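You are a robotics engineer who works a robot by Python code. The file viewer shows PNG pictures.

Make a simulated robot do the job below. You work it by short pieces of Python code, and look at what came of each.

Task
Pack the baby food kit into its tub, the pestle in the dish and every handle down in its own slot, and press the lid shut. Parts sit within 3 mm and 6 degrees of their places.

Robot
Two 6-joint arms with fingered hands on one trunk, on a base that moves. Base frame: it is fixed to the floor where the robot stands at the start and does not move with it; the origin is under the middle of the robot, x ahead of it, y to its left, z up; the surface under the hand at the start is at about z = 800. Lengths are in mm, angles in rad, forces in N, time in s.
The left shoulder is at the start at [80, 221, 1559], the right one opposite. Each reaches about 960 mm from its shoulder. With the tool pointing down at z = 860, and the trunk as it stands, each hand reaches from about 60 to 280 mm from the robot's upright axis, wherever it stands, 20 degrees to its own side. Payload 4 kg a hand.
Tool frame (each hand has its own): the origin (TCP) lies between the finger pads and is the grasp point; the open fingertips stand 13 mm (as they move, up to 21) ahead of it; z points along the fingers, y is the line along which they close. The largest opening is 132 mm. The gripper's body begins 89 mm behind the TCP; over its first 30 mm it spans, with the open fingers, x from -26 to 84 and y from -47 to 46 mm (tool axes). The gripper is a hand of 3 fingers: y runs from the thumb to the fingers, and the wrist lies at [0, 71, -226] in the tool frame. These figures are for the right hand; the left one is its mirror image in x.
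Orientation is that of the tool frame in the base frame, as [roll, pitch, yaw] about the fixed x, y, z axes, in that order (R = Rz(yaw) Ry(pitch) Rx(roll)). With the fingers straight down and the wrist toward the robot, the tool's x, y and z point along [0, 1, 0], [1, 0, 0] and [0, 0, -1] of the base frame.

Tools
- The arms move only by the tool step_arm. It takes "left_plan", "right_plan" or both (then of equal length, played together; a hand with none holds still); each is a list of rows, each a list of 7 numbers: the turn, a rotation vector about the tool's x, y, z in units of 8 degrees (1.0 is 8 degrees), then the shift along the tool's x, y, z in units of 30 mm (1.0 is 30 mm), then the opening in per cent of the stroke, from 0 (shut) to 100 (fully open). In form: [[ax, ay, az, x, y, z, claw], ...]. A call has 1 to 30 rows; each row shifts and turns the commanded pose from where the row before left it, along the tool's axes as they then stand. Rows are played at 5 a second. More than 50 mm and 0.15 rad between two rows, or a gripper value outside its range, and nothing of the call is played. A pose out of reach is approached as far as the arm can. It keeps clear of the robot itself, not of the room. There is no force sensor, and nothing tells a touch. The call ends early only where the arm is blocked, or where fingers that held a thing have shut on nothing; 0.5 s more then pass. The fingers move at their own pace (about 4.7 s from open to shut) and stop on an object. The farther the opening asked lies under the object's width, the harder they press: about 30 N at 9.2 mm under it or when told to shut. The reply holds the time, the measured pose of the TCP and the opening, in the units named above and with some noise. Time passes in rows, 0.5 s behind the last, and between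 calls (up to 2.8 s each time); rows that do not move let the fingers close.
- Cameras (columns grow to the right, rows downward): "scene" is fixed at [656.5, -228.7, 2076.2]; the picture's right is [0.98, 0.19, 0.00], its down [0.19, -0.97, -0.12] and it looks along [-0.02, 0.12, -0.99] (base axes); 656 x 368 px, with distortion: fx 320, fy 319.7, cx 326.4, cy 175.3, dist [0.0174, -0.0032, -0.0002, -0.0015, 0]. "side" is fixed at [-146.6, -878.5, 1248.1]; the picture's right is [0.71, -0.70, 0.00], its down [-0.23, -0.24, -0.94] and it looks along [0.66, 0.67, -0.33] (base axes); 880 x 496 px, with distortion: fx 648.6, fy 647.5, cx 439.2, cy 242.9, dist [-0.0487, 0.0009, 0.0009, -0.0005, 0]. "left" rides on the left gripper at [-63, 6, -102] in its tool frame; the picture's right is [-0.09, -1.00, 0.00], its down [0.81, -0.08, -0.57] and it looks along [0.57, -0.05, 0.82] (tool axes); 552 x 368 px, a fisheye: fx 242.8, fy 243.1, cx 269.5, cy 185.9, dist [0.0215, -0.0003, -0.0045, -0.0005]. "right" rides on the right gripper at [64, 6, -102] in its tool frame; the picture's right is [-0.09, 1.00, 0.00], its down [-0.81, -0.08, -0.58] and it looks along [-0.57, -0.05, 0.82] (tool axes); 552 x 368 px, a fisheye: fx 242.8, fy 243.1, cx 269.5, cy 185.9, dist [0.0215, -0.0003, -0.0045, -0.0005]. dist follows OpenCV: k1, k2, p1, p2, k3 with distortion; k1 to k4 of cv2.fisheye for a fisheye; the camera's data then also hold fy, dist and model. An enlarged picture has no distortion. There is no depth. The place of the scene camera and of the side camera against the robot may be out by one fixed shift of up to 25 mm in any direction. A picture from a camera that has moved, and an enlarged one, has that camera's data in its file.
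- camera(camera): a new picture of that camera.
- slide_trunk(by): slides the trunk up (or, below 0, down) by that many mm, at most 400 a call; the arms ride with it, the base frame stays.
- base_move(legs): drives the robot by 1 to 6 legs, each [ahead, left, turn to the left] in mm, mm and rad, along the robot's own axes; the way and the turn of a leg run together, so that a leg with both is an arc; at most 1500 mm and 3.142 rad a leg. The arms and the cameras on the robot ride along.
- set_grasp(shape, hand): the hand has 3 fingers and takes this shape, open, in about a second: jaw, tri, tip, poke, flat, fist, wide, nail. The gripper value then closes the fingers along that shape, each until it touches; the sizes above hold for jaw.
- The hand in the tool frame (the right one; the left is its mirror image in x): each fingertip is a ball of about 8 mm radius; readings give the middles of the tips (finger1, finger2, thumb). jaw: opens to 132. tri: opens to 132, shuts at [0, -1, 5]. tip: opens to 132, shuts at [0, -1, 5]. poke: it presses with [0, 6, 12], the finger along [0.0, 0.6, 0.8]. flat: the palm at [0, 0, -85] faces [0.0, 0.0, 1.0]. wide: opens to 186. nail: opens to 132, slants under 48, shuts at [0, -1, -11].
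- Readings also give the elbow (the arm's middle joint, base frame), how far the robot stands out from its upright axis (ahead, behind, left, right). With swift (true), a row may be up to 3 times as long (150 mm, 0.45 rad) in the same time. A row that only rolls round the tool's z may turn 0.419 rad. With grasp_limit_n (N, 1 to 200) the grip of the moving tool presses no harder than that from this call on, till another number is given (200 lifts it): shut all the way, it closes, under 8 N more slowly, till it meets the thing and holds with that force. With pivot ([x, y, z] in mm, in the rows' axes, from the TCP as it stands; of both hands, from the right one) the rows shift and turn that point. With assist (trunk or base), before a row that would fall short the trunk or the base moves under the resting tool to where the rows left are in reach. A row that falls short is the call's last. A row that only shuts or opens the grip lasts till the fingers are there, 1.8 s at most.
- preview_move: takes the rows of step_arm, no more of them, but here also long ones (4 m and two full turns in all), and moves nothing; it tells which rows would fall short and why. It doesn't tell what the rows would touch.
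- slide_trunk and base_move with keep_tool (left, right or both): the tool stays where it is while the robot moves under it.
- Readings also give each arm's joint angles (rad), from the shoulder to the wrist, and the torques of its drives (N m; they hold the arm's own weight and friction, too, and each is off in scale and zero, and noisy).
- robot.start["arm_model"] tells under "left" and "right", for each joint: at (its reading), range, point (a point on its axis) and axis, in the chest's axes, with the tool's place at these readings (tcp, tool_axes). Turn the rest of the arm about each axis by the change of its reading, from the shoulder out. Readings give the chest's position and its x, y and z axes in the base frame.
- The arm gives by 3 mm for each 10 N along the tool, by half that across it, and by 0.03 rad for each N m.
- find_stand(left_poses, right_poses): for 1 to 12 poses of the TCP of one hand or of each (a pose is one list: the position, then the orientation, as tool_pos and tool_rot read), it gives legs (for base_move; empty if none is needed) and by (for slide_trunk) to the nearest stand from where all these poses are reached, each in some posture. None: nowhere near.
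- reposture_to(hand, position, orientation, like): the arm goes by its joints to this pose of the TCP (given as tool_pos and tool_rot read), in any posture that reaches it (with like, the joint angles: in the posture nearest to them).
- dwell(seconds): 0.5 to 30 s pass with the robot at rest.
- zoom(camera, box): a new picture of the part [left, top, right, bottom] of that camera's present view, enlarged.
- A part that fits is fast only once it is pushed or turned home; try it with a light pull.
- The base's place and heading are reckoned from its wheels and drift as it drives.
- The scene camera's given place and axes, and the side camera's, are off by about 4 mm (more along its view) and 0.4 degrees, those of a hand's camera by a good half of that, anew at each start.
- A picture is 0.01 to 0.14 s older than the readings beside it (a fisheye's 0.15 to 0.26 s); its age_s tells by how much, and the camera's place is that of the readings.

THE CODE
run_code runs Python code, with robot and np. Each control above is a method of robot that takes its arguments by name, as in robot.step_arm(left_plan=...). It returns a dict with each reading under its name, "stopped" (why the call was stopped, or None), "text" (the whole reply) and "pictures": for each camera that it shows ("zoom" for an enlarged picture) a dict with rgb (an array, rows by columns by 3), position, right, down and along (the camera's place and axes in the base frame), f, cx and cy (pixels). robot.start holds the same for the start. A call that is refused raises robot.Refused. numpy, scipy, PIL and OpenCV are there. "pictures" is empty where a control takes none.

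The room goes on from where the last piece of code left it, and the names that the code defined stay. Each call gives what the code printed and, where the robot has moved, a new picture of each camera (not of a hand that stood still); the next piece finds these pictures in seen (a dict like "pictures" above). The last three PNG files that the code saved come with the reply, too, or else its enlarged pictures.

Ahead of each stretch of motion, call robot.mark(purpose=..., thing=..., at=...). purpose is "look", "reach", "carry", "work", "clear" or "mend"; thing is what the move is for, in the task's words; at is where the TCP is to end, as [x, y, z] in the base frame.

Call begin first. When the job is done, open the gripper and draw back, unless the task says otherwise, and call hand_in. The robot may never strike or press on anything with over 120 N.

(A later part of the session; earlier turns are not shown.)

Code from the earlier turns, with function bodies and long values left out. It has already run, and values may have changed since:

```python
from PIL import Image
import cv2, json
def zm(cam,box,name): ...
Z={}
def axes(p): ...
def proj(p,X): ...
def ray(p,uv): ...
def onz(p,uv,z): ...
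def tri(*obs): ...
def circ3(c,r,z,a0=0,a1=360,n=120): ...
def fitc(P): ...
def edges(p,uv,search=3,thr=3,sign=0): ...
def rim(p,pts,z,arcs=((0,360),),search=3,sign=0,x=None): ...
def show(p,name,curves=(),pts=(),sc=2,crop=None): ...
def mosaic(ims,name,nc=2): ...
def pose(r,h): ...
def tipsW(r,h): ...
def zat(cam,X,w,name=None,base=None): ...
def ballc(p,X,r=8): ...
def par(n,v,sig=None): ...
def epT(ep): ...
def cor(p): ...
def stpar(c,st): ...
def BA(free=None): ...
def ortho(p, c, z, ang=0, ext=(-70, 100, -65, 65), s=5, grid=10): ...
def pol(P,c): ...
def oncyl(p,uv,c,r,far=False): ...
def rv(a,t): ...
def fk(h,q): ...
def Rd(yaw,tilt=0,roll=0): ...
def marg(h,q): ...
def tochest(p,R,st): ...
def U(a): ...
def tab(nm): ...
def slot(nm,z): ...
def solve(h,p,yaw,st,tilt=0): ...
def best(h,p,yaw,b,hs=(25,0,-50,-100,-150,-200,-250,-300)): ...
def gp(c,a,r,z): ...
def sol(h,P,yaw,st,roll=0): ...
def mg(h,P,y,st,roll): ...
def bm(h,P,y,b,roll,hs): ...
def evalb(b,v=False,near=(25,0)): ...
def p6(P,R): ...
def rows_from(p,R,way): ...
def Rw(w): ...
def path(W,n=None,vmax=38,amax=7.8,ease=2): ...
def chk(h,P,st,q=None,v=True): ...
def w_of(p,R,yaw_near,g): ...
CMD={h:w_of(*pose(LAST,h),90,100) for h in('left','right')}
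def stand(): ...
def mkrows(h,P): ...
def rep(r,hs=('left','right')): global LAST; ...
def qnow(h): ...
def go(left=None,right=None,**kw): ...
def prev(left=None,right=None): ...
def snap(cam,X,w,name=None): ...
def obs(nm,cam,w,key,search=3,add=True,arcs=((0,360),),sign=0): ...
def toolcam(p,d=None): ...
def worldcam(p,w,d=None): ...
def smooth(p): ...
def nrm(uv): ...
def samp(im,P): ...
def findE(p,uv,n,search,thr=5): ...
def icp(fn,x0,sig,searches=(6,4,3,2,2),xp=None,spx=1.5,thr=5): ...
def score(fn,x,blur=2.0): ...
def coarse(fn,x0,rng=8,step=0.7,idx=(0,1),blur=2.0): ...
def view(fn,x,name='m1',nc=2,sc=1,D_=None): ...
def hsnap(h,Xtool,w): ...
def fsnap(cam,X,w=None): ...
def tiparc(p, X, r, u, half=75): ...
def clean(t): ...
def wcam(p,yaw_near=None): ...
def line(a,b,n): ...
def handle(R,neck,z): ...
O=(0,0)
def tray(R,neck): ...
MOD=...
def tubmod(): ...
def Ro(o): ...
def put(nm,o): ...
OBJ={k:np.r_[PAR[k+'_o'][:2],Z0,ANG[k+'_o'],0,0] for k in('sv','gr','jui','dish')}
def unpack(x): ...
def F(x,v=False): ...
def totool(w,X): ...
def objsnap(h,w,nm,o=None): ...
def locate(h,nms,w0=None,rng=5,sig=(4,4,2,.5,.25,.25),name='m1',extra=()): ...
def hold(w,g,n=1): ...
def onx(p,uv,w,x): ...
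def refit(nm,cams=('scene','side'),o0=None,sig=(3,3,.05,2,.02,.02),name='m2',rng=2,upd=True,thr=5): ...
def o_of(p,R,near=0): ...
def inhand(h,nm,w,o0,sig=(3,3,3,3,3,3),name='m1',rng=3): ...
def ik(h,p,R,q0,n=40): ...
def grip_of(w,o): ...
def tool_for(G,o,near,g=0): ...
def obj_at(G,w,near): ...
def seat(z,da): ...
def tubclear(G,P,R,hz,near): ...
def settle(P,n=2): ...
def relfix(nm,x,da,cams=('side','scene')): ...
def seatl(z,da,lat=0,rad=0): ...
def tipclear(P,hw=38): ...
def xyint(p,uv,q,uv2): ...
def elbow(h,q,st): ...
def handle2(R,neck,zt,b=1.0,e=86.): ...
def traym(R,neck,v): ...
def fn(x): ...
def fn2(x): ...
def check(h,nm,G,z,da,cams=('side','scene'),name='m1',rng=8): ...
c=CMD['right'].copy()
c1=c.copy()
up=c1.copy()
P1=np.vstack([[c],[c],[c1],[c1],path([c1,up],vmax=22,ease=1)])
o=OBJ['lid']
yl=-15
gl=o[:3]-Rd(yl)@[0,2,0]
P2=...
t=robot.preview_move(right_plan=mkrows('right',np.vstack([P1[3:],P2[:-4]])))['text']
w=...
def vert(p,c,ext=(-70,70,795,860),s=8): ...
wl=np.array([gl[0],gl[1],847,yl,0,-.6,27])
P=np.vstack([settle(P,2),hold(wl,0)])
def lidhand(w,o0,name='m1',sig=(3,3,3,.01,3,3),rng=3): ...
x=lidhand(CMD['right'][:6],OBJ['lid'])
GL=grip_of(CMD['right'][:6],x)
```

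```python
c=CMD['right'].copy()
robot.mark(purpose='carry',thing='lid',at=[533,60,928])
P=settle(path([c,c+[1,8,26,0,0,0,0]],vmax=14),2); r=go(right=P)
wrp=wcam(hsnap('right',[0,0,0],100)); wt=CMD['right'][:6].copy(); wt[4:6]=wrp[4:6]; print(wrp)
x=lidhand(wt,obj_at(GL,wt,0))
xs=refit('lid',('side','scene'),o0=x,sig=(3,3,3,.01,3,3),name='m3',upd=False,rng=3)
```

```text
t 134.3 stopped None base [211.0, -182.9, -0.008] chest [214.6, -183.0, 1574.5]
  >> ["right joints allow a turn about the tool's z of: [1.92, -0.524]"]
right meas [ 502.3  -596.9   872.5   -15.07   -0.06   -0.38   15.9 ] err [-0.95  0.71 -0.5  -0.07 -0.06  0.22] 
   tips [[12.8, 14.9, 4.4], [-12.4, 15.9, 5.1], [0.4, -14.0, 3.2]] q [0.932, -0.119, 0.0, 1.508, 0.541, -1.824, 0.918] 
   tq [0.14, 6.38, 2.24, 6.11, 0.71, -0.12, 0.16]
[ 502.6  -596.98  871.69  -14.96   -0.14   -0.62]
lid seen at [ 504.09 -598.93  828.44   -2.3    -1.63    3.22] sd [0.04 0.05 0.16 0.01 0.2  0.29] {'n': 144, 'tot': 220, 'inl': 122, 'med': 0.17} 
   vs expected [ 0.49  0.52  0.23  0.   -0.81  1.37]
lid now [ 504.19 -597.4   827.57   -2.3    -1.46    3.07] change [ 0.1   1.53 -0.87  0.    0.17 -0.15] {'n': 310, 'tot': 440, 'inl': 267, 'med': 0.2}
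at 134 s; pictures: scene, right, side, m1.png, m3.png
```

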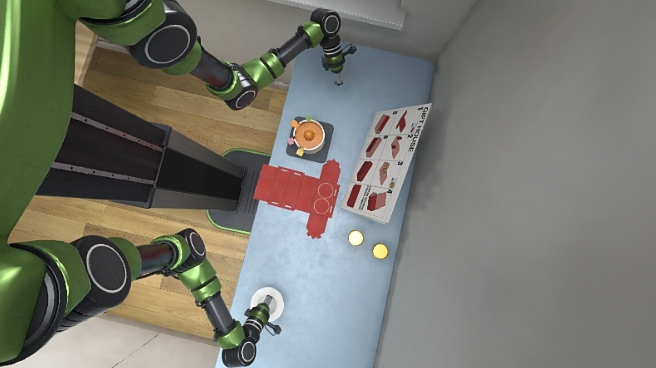

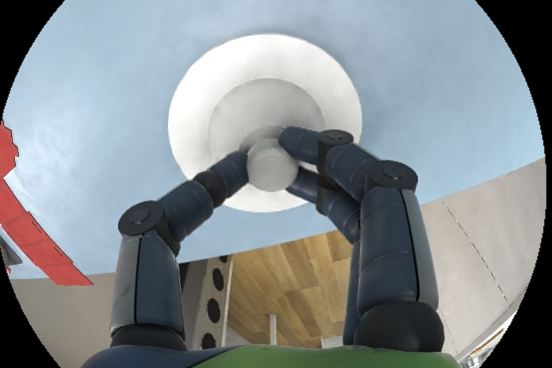

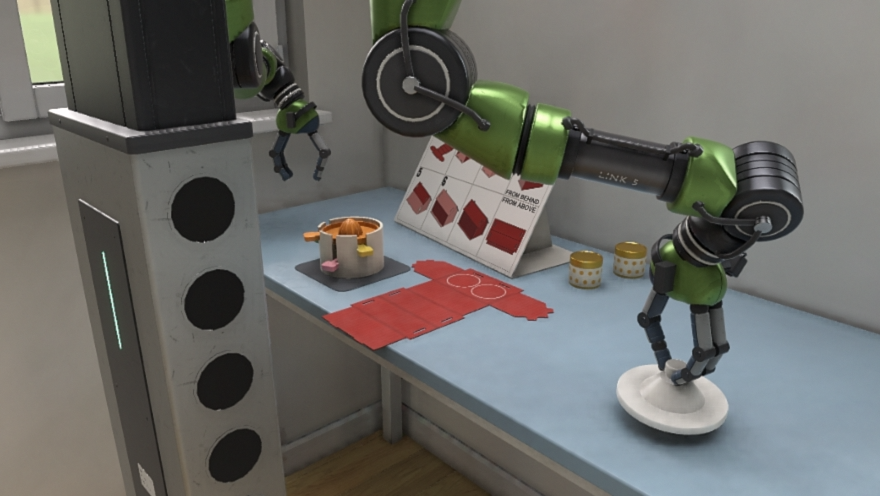

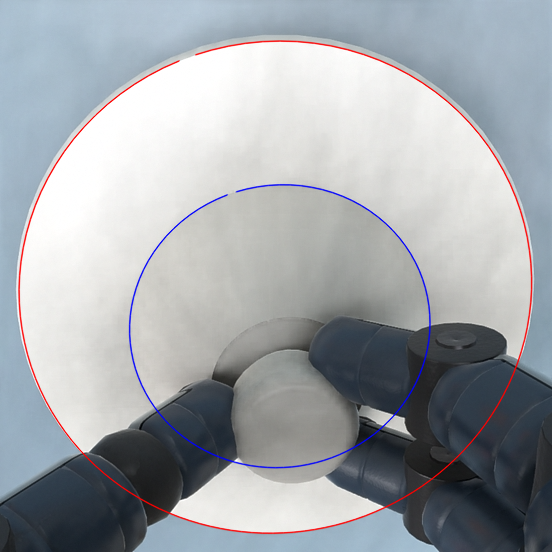

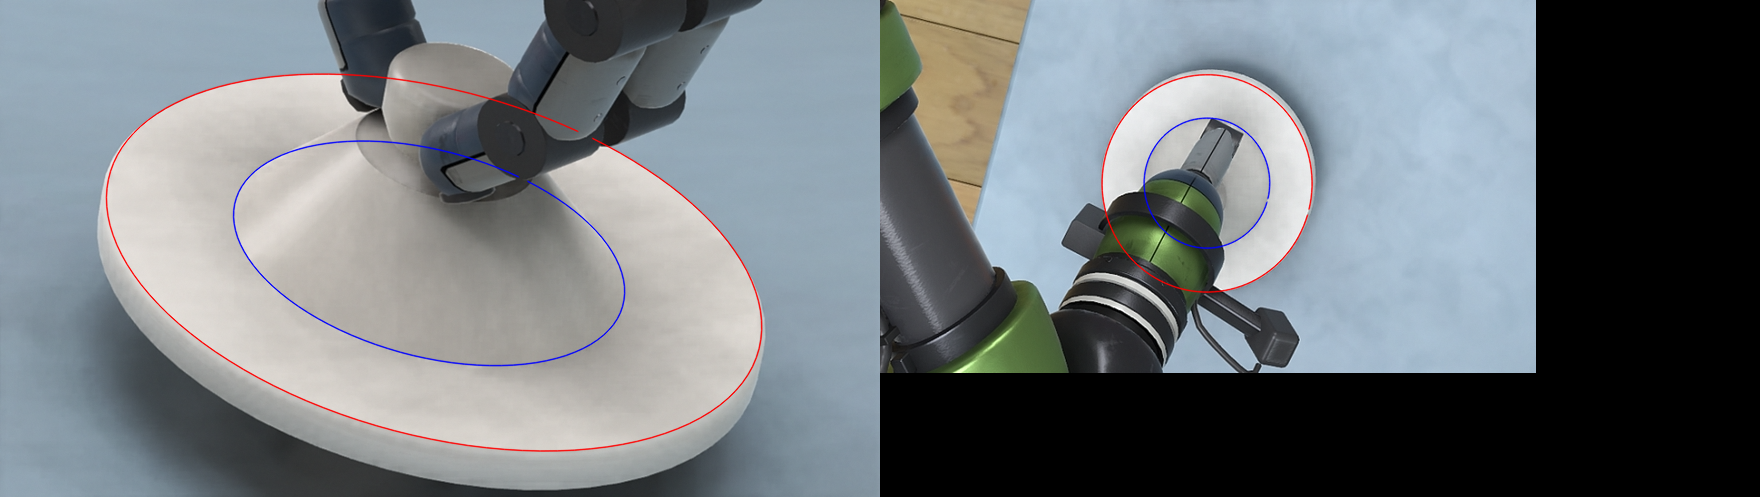

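```python
xm=x.copy(); xm[4:]=(x[4:]+2*xs[4:])/3; GL=grip_of(wt,xm); wt[:3]+=xs[:3]-x[:3]; CMD['right'][:6]=wt
LY=-2.3+65
def lseat(z,dx=0,dy=0): return np.r_[OBJ['tub'][0]+dx,OBJ['tub'][1]+dy,z,LY,0,0]
wh=tool_for(GL,lseat(899,1.5,1.5),50); wa=tool_for(GL,lseat(917,1.5,-8),50); wb=tool_for(GL,lseat(922,0,-100),50); wb[3]-=8; print(wh)
W=[CMD['right'],[520,-380,925,8,wh[4],wh[5],0],wb,wa,wh]
P=settle(path(W,vmax=36,amax=8,ease=3),5); chk('right',P,stand(),qnow('right'))
print(np.array([obj_at(GL,w_,60)[:3] for w_ in P[-14:-4]]))
t=robot.preview_move(right_plan=mkrows('right',P))['text']; print(t)
```

```text
[531.29  63.4  943.43  49.99  -0.93  -4.     0.  ]
right rows 27 worst (np.float64(0.19), 6, 2) end [0.57 6.  ] min j4 1.06 max step [0.15 0.09 0.13 0.01 0.05 0.08]
[[ 529.55 -160.68  914.87]
 [ 530.54 -124.85  918.32]
 [ 531.48  -88.92  920.73]
 [ 532.36  -52.93  921.91]
 [ 533.21  -16.91  921.79]
 [ 534.01   19.11  920.51]
 [ 534.43   45.99  918.05]
 [ 534.46   58.42  907.45]
 [ 534.46   61.44  899.  ]
 [ 534.46   61.44  899.  ]]
every row is in reach
right fingertips at the last pose, as now bent (base frame): [[549.0, 61.0, 941.0], [535.0, 42.0, 941.0], [520.0, 70.0, 941.0]]
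at 134 s; pictures: scene, side
```

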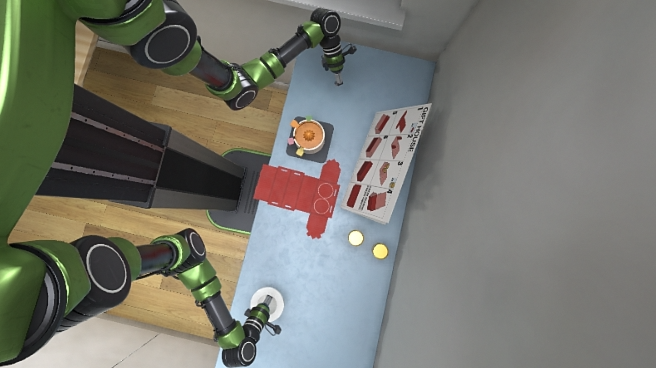

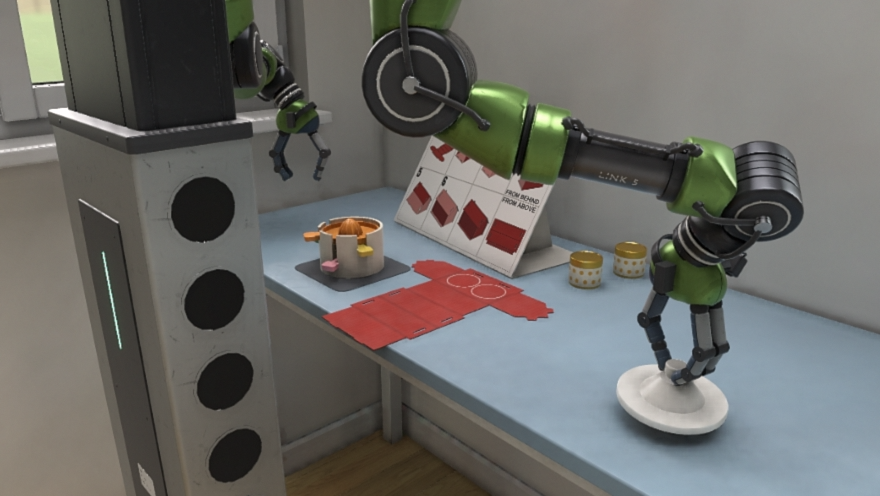

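```python
r=go(right=P)
def lidfix(x0,rng=5,name='m3',left=True):
    ps=[fsnap(c,x0[:3]+[0,0,0]) for c in('side','scene')]
    fn=lambda v:[(p,put('lid',v)) for p in ps]
    x=coarse(fn,x0,rng,.5,blur=1.2); x=coarse(fn,x,2,.4,idx=(2,0),blur=1.); x=coarse(fn,x,2,.4,idx=(2,1),blur=1.)
    x,sd,info,D_=icp(fn,x,(3,3,3,.01,2,2),(3,2,1.5,1.5),xp=x0,thr=4); print('lid fixed: off',(x-lseat(0))[:3],'tilt',x[4:],'sd',sd,info)
    if name: mosaic([show(p,None,put('lid',x)+put('tub',OBJ['tub']),sc=1) for p in ps],name)
    return x,ps
xs,ps=lidfix(obj_at(GL,CMD['right'],60))
wrp=wcam(hsnap('right',[0,0,0],100)); wt=CMD['right'][:6].copy(); wt[4:6]=wrp[4:6]; print(wrp)
x=lidhand(wt,obj_at(GL,wt,60))
show(ps[0],'m2',sc=2,crop=(160,110,720,420));
```

```text
t 140.2 stopped None base [211.0, -182.9, -0.008] chest [216.2, -180.2, 1574.6]
  >> ["right joints allow a turn about the tool's z of: [1.222, -1.571]"]
right meas [529.3   63.3  944.    49.95  -0.63  -4.33  15.5 ] err [-1.99 -0.1   0.57 -0.04  0.29 -0.33] 
   tips [[11.7, 14.9, 4.4], [-12.2, 15.6, 5.1], [0.4, -14.0, 3.2]] q [-1.004, 0.387, 0.0, 1.101, 0.625, -1.436, 1.634] 
   tq [-0.12, 15.73, 2.44, 6.48, 0.64, 0.34, 0.21]
lid fixed: off [ -0.1    0.2  899.79] tilt [-0.21 -0.49] sd [0.21 0.26 0.12 0.01 0.1  0.11] {'n': 222, 'tot': 440, 'inl': 151, 'med': 0.56}
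[529.68  62.62 943.92  49.96  -0.78  -4.38]
lid seen at [535.56  62.35 899.95  62.71  -0.37  -0.96] sd [0.06 0.06 0.15 0.01 0.22 0.27] {'n': 119, 'tot': 220, 'inl': 97, 'med': 0.14} 
   vs expected [ 0.8   1.02  0.92 -0.   -0.31 -0.55]
at 140 s; pictures: scene, right, side, m3.png, m1.png, m2.png
```

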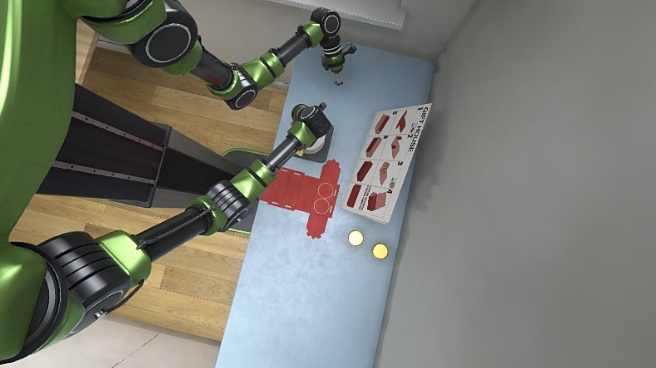

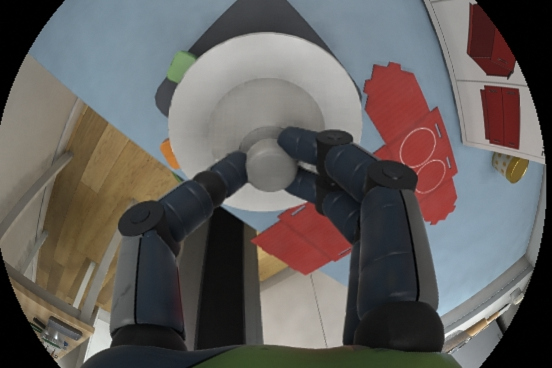

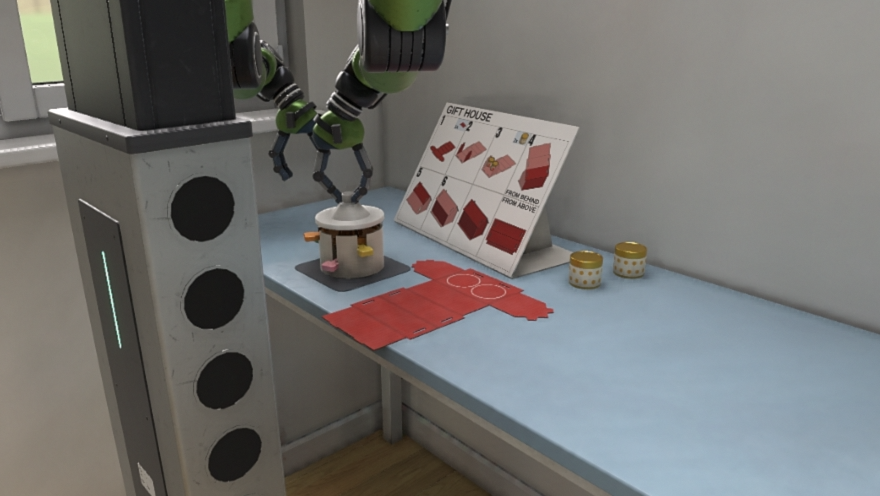

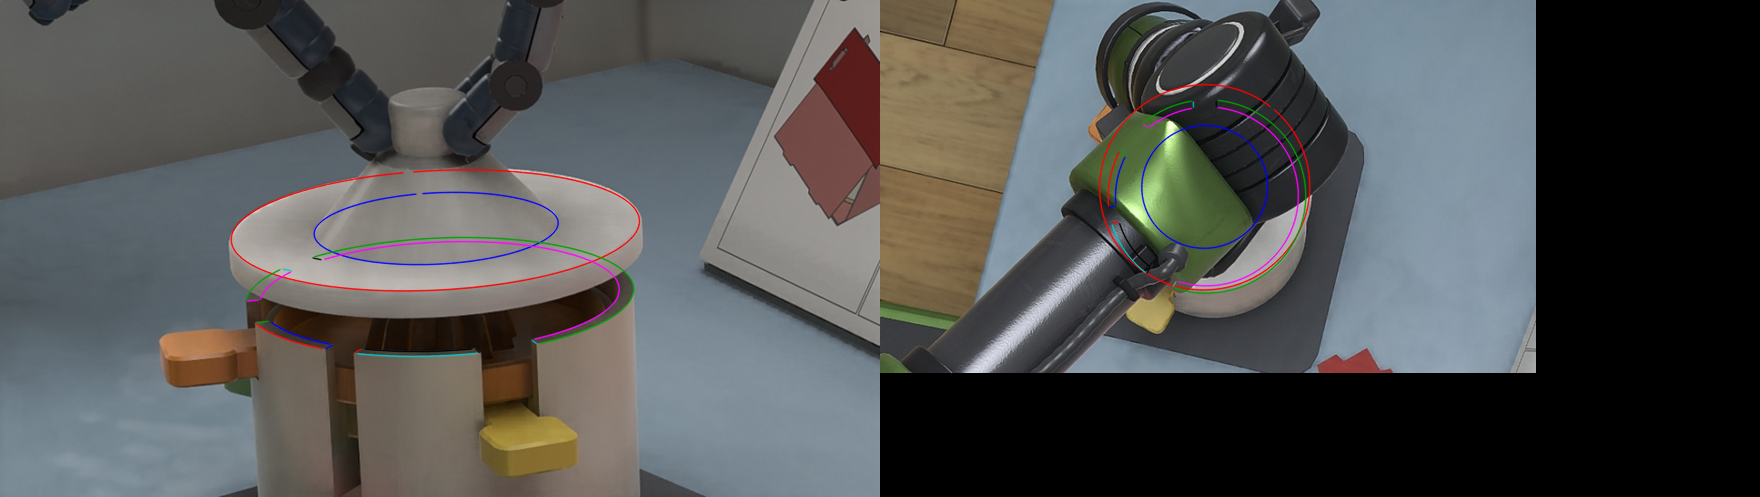

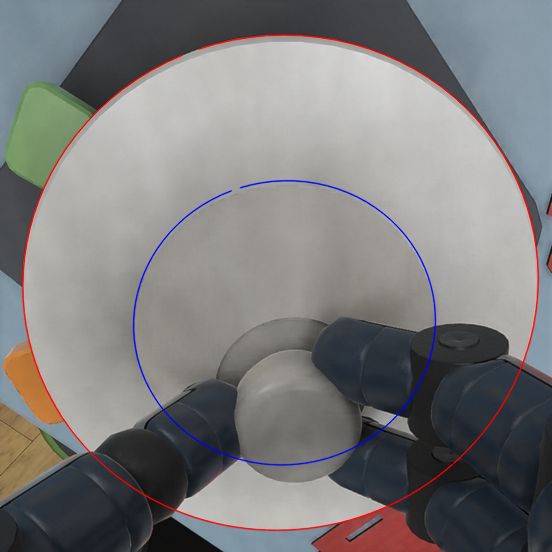

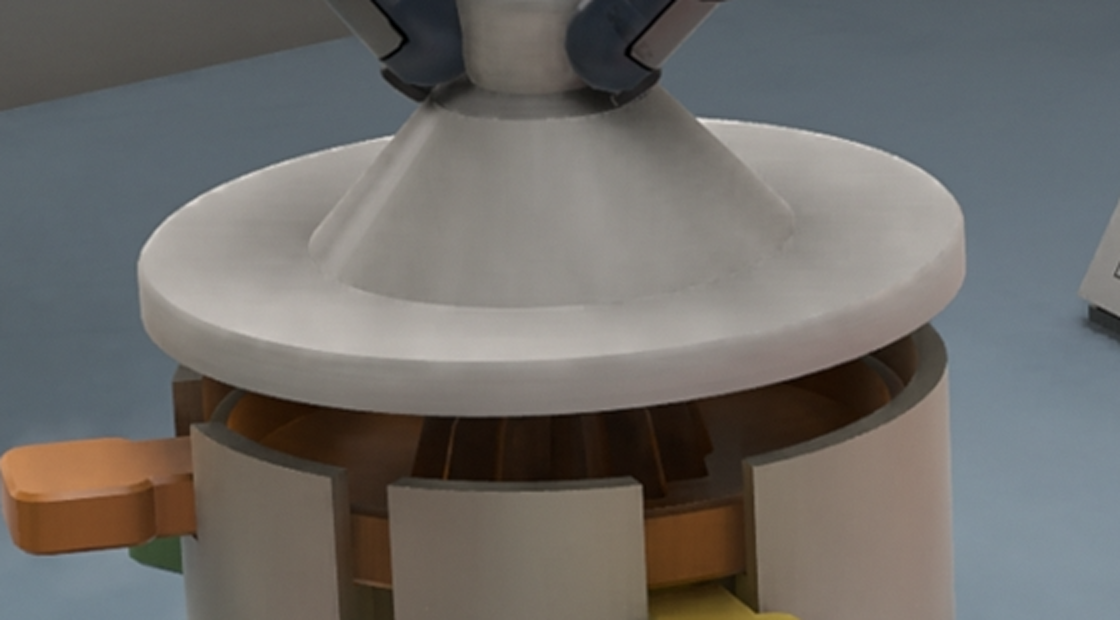

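```python
def arc_to(p,o,R,z,half,n=50,back=False):
    d=(p['position']-o[:3])@Ro(o); a=np.degrees(np.arctan2(d[1],d[0]))+(180 if back else 0)
    return circ3(O,R,z,a-half,a+half,n)@Ro(o).T+o[:3]
def sil(p,o,R,z0,z1,n=10):
    d=(p['position']-o[:3])@Ro(o); a=np.arctan2(d[1],d[0]); b=np.arccos(R/np.hypot(d[0],d[1]))
    return [line([R*np.cos(a+s*b),R*np.sin(a+s*b),z0],[R*np.cos(a+s*b),R*np.sin(a+s*b),z1],n)@Ro(o).T+o[:3] for s in(1,-1)]
def lidside(p,o,v): return [arc_to(p,o,62.7,7.5,150,100),arc_to(p,o,37.5,7.5,100),arc_to(p,o,v[0],v[1],85,70),arc_to(p,o,v[2],v[3],70,25)]+sil(p,o,v[0],0,5)
pl2=cor(Z['lid2_d1']); v,sd,info,_=icp(lambda v:[(pl2,lidside(pl2,OBJ['lid'],v))],[63.7,-1,17,31],[1,2,1,2],(5,3,2,2),thr=3); print(v,sd,info); LV=v
wl_=wcam(hsnap('left',[0,0,0],100)); 
def leftsnap(): return hsnap('left',totool(wl_,OBJ['tub'][:3]+[0,0,90]),112)
def tubside(p,o): return [arc_to(p,o,60,84.1,80,70)]+sil(p,o,60,10,80,30)
pL=leftsnap()
fn=lambda w_:[(q,tubside(q,OBJ['tub'])+put('tub',OBJ['tub'])[2:4]+[arc_to(q,OBJ['tub'],60,4,70)]+put('sv',OBJ['sv'])[4:6]+put('sv',OBJ['sv'])[8:]+put('jui',OBJ['jui'])[4:6]+put('jui',OBJ['jui'])[8:]) for q in [worldcam(pL,w_)]]
w_=coarse(fn,wl_,5,.7,blur=2.); w_=coarse(fn,w_,3,.5,idx=(2,1)); wL,sd,info,_=icp(fn,w_,(3,3,2,.3,.2,.2),(4,3,2,2),xp=wl_); print(wL-wl_,sd,info)
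q=worldcam(pL,wL); show(q,'m1',fn(wL)[0][1]+lidside(q,xs,LV),sc=2);
```

```text
[63.59 -2.   17.07 30.73] [0.07 0.1  0.32 0.28] {'n': 258, 'tot': 265, 'inl': 197, 'med': 0.36}
[-0.46 -1.77 -0.4   0.05  0.13  0.03] [0.63 0.58 0.63 0.16 0.13 0.15] {'n': 154, 'tot': 378, 'inl': 130, 'med': 0.34}
at 140 s; pictures: m1.png
```

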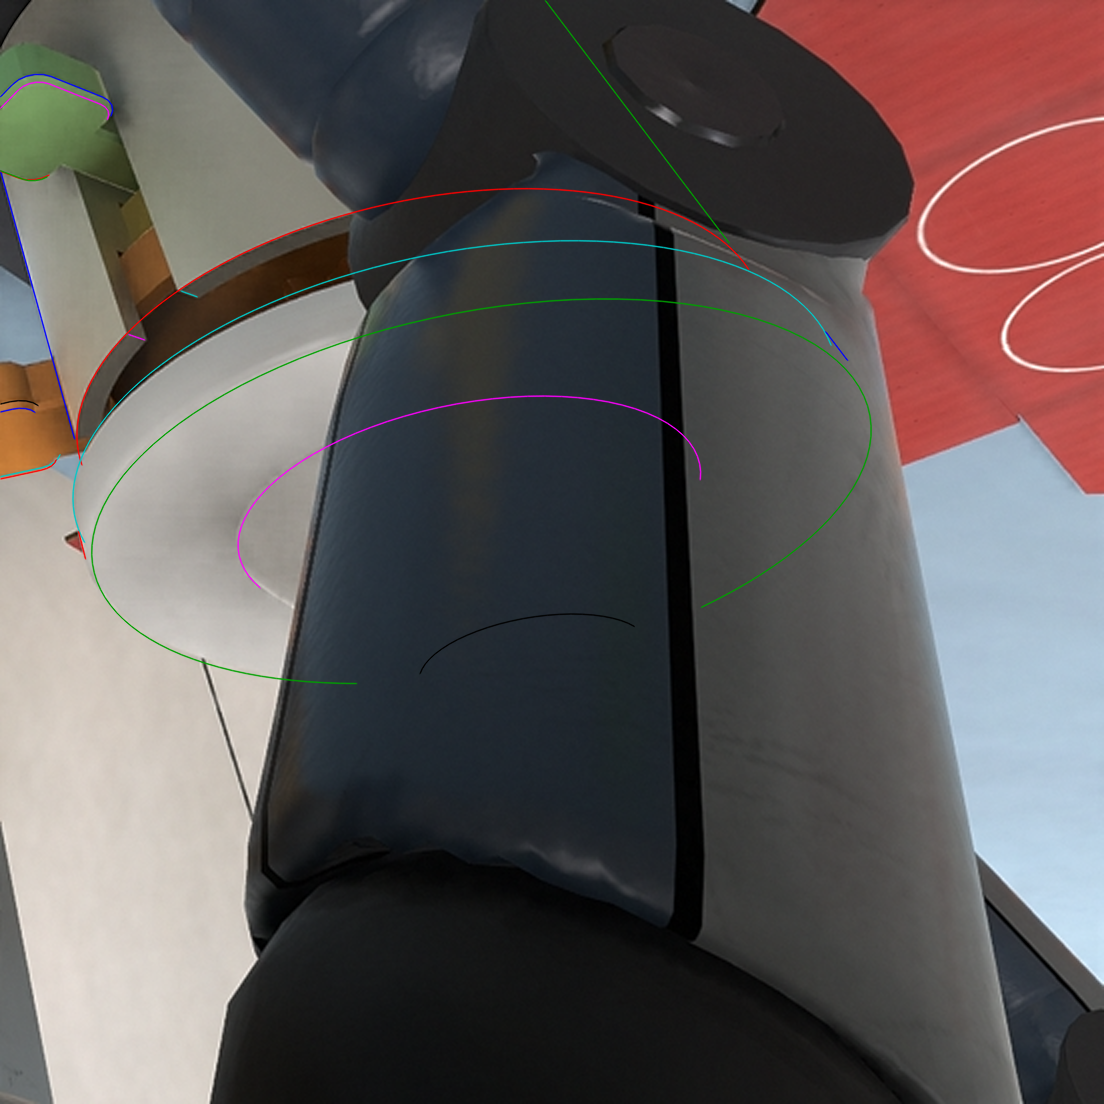

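```python
def leftcam():
    global wL
    pL=leftsnap(); m=np.zeros((552,552),np.float32); cv2.fillPoly(m,[np.array([[75,0],[552,0],[552,552],[40,552],[118,460],[122,420],[178,155],[170,110],[150,85]])],1.); pL['mask']=m
    fn=lambda w_:[(q,tubside(q,OBJ['tub'])+put('tub',OBJ['tub'])[2:4]+put('sv',OBJ['sv'])[4:6]+put('sv',OBJ['sv'])[8:]+put('jui',OBJ['jui'])[4:6]+put('jui',OBJ['jui'])[8:]) for q in [worldcam(pL,w_)]]
    w_=coarse(fn,wL,1.5,.5,blur=1.5); w2,sd,info,_=icp(fn,w_,(1,1,1,.05,.05,.05),(3,2,2),xp=wL); print('left cam moved',w2-wL,info)
    return worldcam(pL,w2)
def lidfix(x0,rng=3,name='m3'):
    pd,psn=[fsnap(c,x0[:3]) for c in('side','scene')]; q=leftcam()
    g=psn['rgb'].astype(int); dark=((g.min(2)<70)).astype(np.uint8); psn['mask']=cv2.dilate(cv2.morphologyEx(dark,cv2.MORPH_CLOSE,np.ones((15,15))),np.ones((3,3))).astype(np.float32)
    fn=lambda v:[(pd,lidside(pd,v,LV)),(q,lidside(q,v,LV))]
    x=coarse(fn,x0,rng,.5,blur=1.2); x=coarse(fn,x,rng,.4,idx=(2,0),blur=1.); x=coarse(fn,x,rng,.4,idx=(2,1),blur=1.)
    x,sd,info,D_=icp(fn,x,(3,3,3,.01,1,1),(3,2,1.5,1.5),xp=x0,thr=3); print('lid fixed: off',(x-lseat(0))[:3],'tilt',x[4:],'sd',sd,info)
    if name: mosaic([show(p,None,cs,sc=1) for p,cs in fn(x)],name)
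    return x,pd
xs,pd=lidfix(xs)
def rhand(w0,x0,name='m1'):
    p=objsnap('right',w0,'lid',x0); p2=robot.zoom(camera='right',box=[145,40,225,185])['pictures']['zoom']; p2.update(cam='right',cache={}); smooth(p2)
    M=[circ3(O,63.6,5.6,0,357,120),circ3(O,37.5,7.5,0,357,100),circ3(O,17.07,30.73,0,357,60)]
    q=worldcam(p,w0); fn=lambda x:[(q,[c@Ro(x).T+x[:3] for c in M[1:]]+[arc_to(q,x,62.7,7.5,179,120),arc_to(q,x,63.6,6.3,50,40)])]
    x=coarse(fn,x0,2,.5,blur=2.); x=coarse(fn,x,3,.5,idx=(2,0)); x=coarse(fn,x,3,.5,idx=(2,1)); x,sd,info,_=icp(fn,x,(3,3,3,.01,2,2),(3,2,2),xp=x0,thr=4); im1=show(q,None,fn(x)[0][1],sc=1); G=grip_of(w0,x)
    m=np.zeros((552,552),np.float32); cv2.fillPoly(m,[np.clip(proj(worldcam(p2,w0),circ3(O,64.6,6)@Ro(x).T+x[:3]),-3000,3000).astype(np.int32)],1.); p2['mask']=m
    f2=lambda w:[(worldcam(p2,w),put('sv',OBJ['sv'])[4:6]+put('sv',OBJ['sv'])[8:]+put('jui',OBJ['jui'])[4:6]+put('jui',OBJ['jui'])[8:])]
    w=coarse(f2,w0,4,.4,blur=1.5); w,sd2,info2,_=icp(f2,w,(3,3,1,.2,.08,.08),(3,2,2),xp=w0,thr=4)
    o=obj_at(G,w,60); print('lid by right cam: off',(o-lseat(0))[:3],'tilt',o[4:],info,info2,'tool',w,sd2)
    if name: mosaic([im1,show(f2(w)[0][0],None,f2(w)[0][1],sc=1)],name)
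    return w,o,G
w,x,G=rhand(wt,obj_at(GL,wt,60))
```

```text
left cam moved [ 0.07  0.1   0.05  0.01  0.01 -0.  ] {'n': 137, 'tot': 328, 'inl': 120, 'med': 0.28}
lid fixed: off [  0.31   0.86 899.87] tilt [-0.37 -1.03] sd [0.12 0.16 0.06 0.01 0.08 0.08] {'n': 244, 'tot': 530, 'inl': 210, 'med': 0.18}
lid by right cam: off [  0.22   0.52 899.31] tilt [-0.55 -0.95] {'n': 199, 'tot': 320, 'inl': 164, 'med': 0.29} {'n': 116, 'tot': 184, 'inl': 94, 'med': 0.27} tool [529.5   62.25 943.61  49.93  -0.79  -4.38] [0.21 0.16 0.29 0.11 0.08 0.08]
at 140 s; pictures: m3.png, m1.png
```

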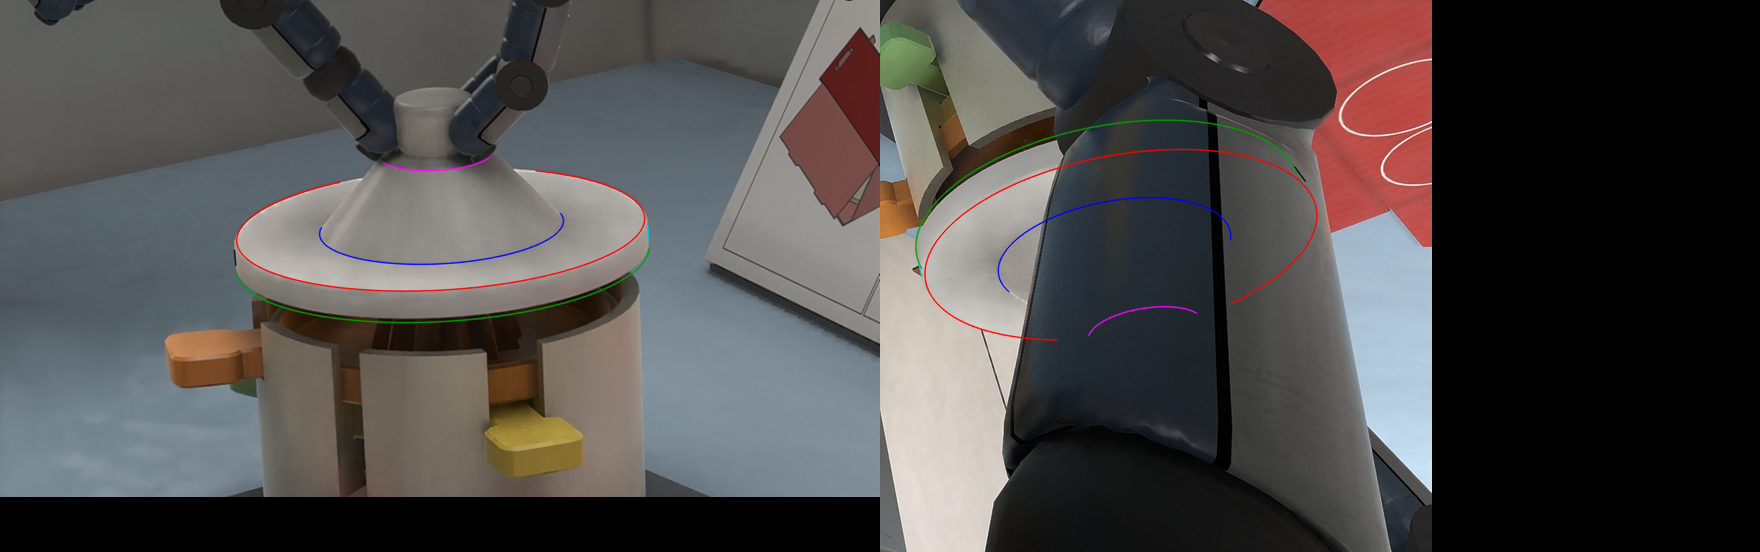

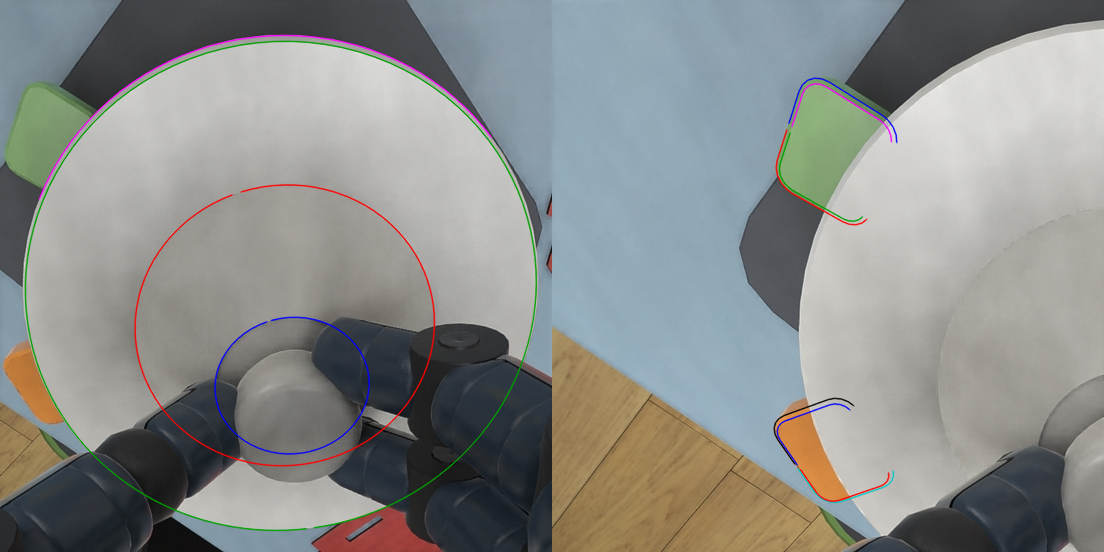

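```python
LV[1]=-0.8; xs,pd=lidfix(xs,1.5,None)
GL=grip_of(w,(x+xs)/2); CMD['right'][:6]=w
P=settle(path([CMD['right'],tool_for(GL,lseat(888),50)],vmax=5),2)
r=go(right=P)
def both(name=True):
    wt=CMD['right'][:6].copy(); wr=wcam(hsnap('right',[0,0,0],100)); wt[2]=wr[2]; wt[4:6]=wr[4:6]
    w,x,G=rhand(wt,obj_at(GL,wt,60),'m1' if name else None); xs,pd=lidfix(x,2,'m3' if name else None); show(pd,'m2',sc=2,crop=(160,60,720,400))
    print('knob slip in hand',G[0]-GL[0]); return w,x,xs
w,x,xs=both()
```

```text
left cam moved [ 0.07  0.09  0.05  0.01  0.01 -0.  ] {'n': 138, 'tot': 328, 'inl': 121, 'med': 0.29}
lid fixed: off [  0.27   0.83 899.91] tilt [-0.37 -1.05] sd [0.1  0.13 0.05 0.01 0.07 0.07] {'n': 328, 'tot': 530, 'inl': 306, 'med': 0.15}
t 141.7 stopped None base [211.0, -182.9, -0.008] chest [216.2, -180.2, 1574.6]
  >> ["right joints allow a turn about the tool's z of: [1.222, -1.222]"]
right meas [530.2   60.4  933.6   49.92  -1.26  -3.18  15.5 ] err [ 0.1  -1.13  1.54 -0.09  0.19  0.33] 
   tips [[11.7, 14.9, 4.4], [-12.2, 15.6, 5.1], [0.4, -14.0, 3.2]] q [-0.991, 0.4, 0.0, 1.044, 0.649, -1.415, 1.6] 
   tq [-0.04, 16.25, 2.14, 6.27, 0.72, 0.4, 0.16]
lid by right cam: off [ -0.48  -0.59 888.82] tilt [-0.24  0.23] {'n': 201, 'tot': 320, 'inl': 168, 'med': 0.24} {'n': 124, 'tot': 184, 'inl': 102, 'med': 0.2} tool [529.71  60.93 933.18  50.01  -1.37  -3.31] [0.19 0.14 0.23 0.1  0.08 0.08]
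left cam moved [ 0.11  0.06  0.12  0.    0.01 -0.  ] {'n': 117, 'tot': 328, 'inl': 97, 'med': 0.24}
lid fixed: off [ -0.71  -0.94 888.64] tilt [0.   0.18] sd [0.1  0.13 0.05 0.01 0.07 0.07] {'n': 337, 'tot': 530, 'inl': 311, 'med': 0.24}
knob slip in hand [-0.11  0.05  0.3 ]
at 142 s; pictures: scene, right, side, m1.png, m3.png, m2.png
```

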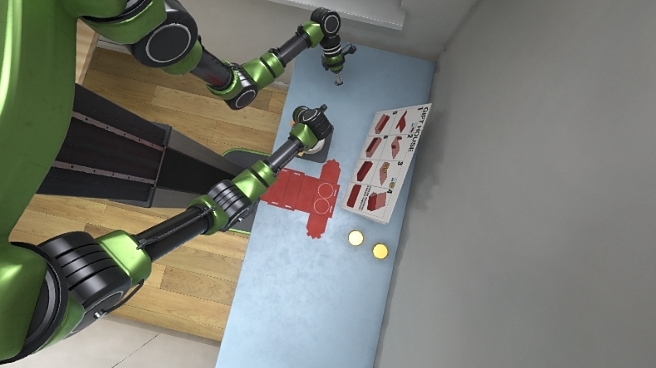

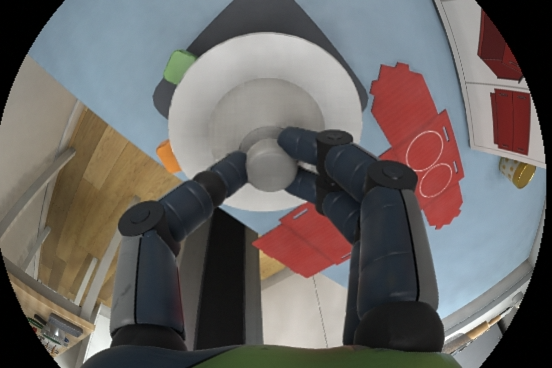

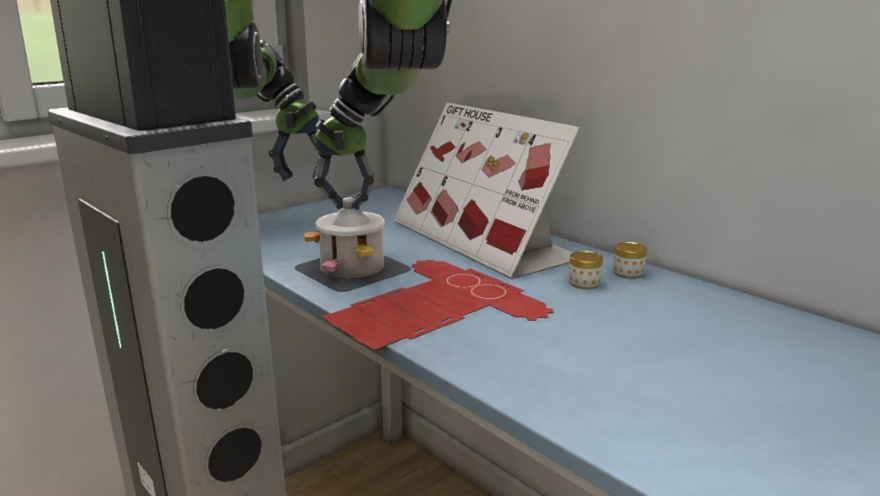

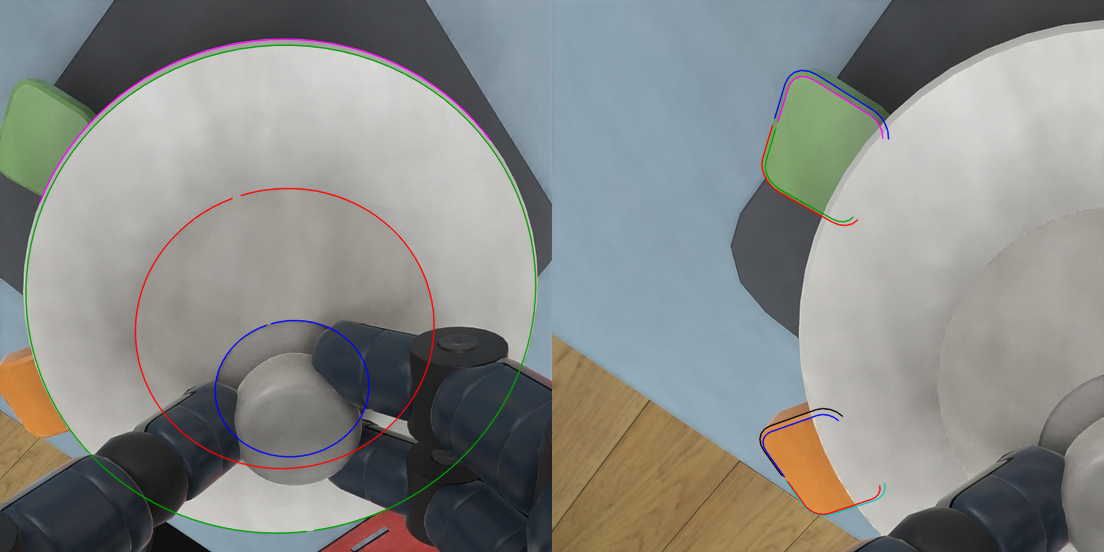

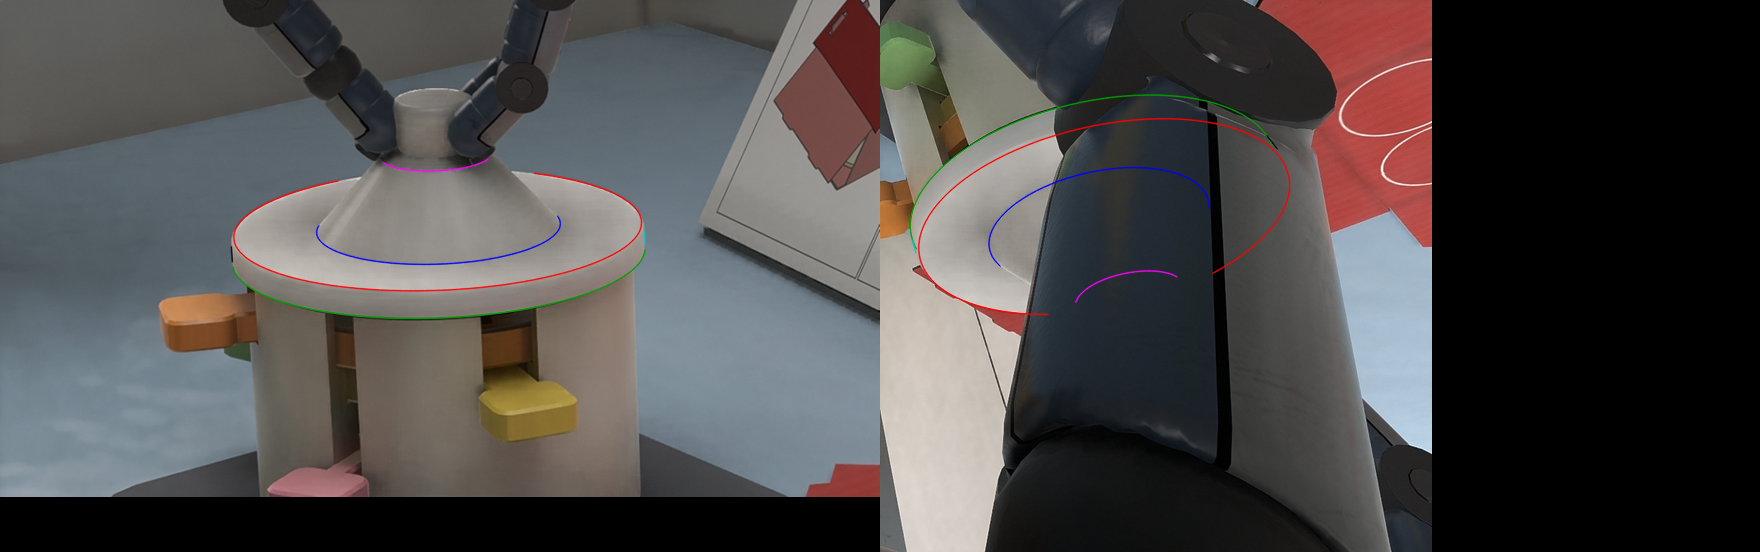

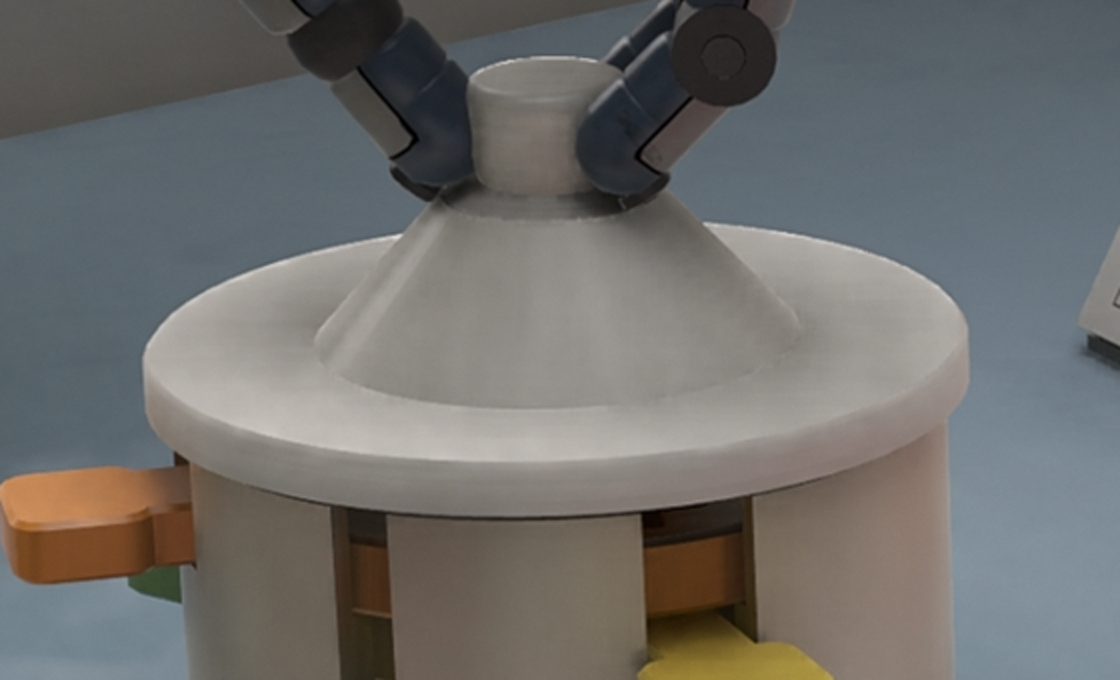

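```python
P=np.array([tool_for(GL,lseat(z,.6,.7),50) for z in(887,885.3,883.3,881.3)]); P=settle(P,2)
r=go(right=P)
w,x,xs=both()
```

```text
t 143.0 stopped None base [211.0, -182.9, -0.008] chest [215.9, -180.4, 1574.6]
  >> ["right joints allow a turn about the tool's z of: [1.222, -1.047]"]
right meas [530.4   61.1  926.4   49.92  -1.26  -3.18  15.5 ] err [-0.3  -1.13  1.04 -0.09  0.19  0.33] 
   tips [[11.7, 14.9, 4.4], [-12.2, 15.6, 5.1], [0.4, -14.0, 3.2]] q [-0.991, 0.41, 0.0, 1.011, 0.651, -1.396, 1.585] 
   tq [0.23, 16.02, 2.2, 5.4, 0.45, 0.46, 0.1]
lid by right cam: off [  0.15   0.28 882.1 ] tilt [-0.26  0.08] {'n': 203, 'tot': 320, 'inl': 175, 'med': 0.23} {'n': 127, 'tot': 184, 'inl': 96, 'med': 0.23} tool [530.28  61.8  926.48  49.98  -1.34  -3.34] [0.18 0.13 0.21 0.1  0.08 0.08]
left cam moved [ 0.08  0.01  0.27  0.    0.   -0.  ] {'n': 90, 'tot': 328, 'inl': 74, 'med': 0.24}
lid fixed: off [  0.14   0.31 882.51] tilt [0.03 0.02] sd [0.09 0.13 0.05 0.01 0.07 0.07] {'n': 345, 'tot': 530, 'inl': 328, 'med': 0.2}
knob slip in hand [-0.1   0.08  0.33]
at 143 s; pictures: scene, right, side, m1.png, m3.png, m2.png
```

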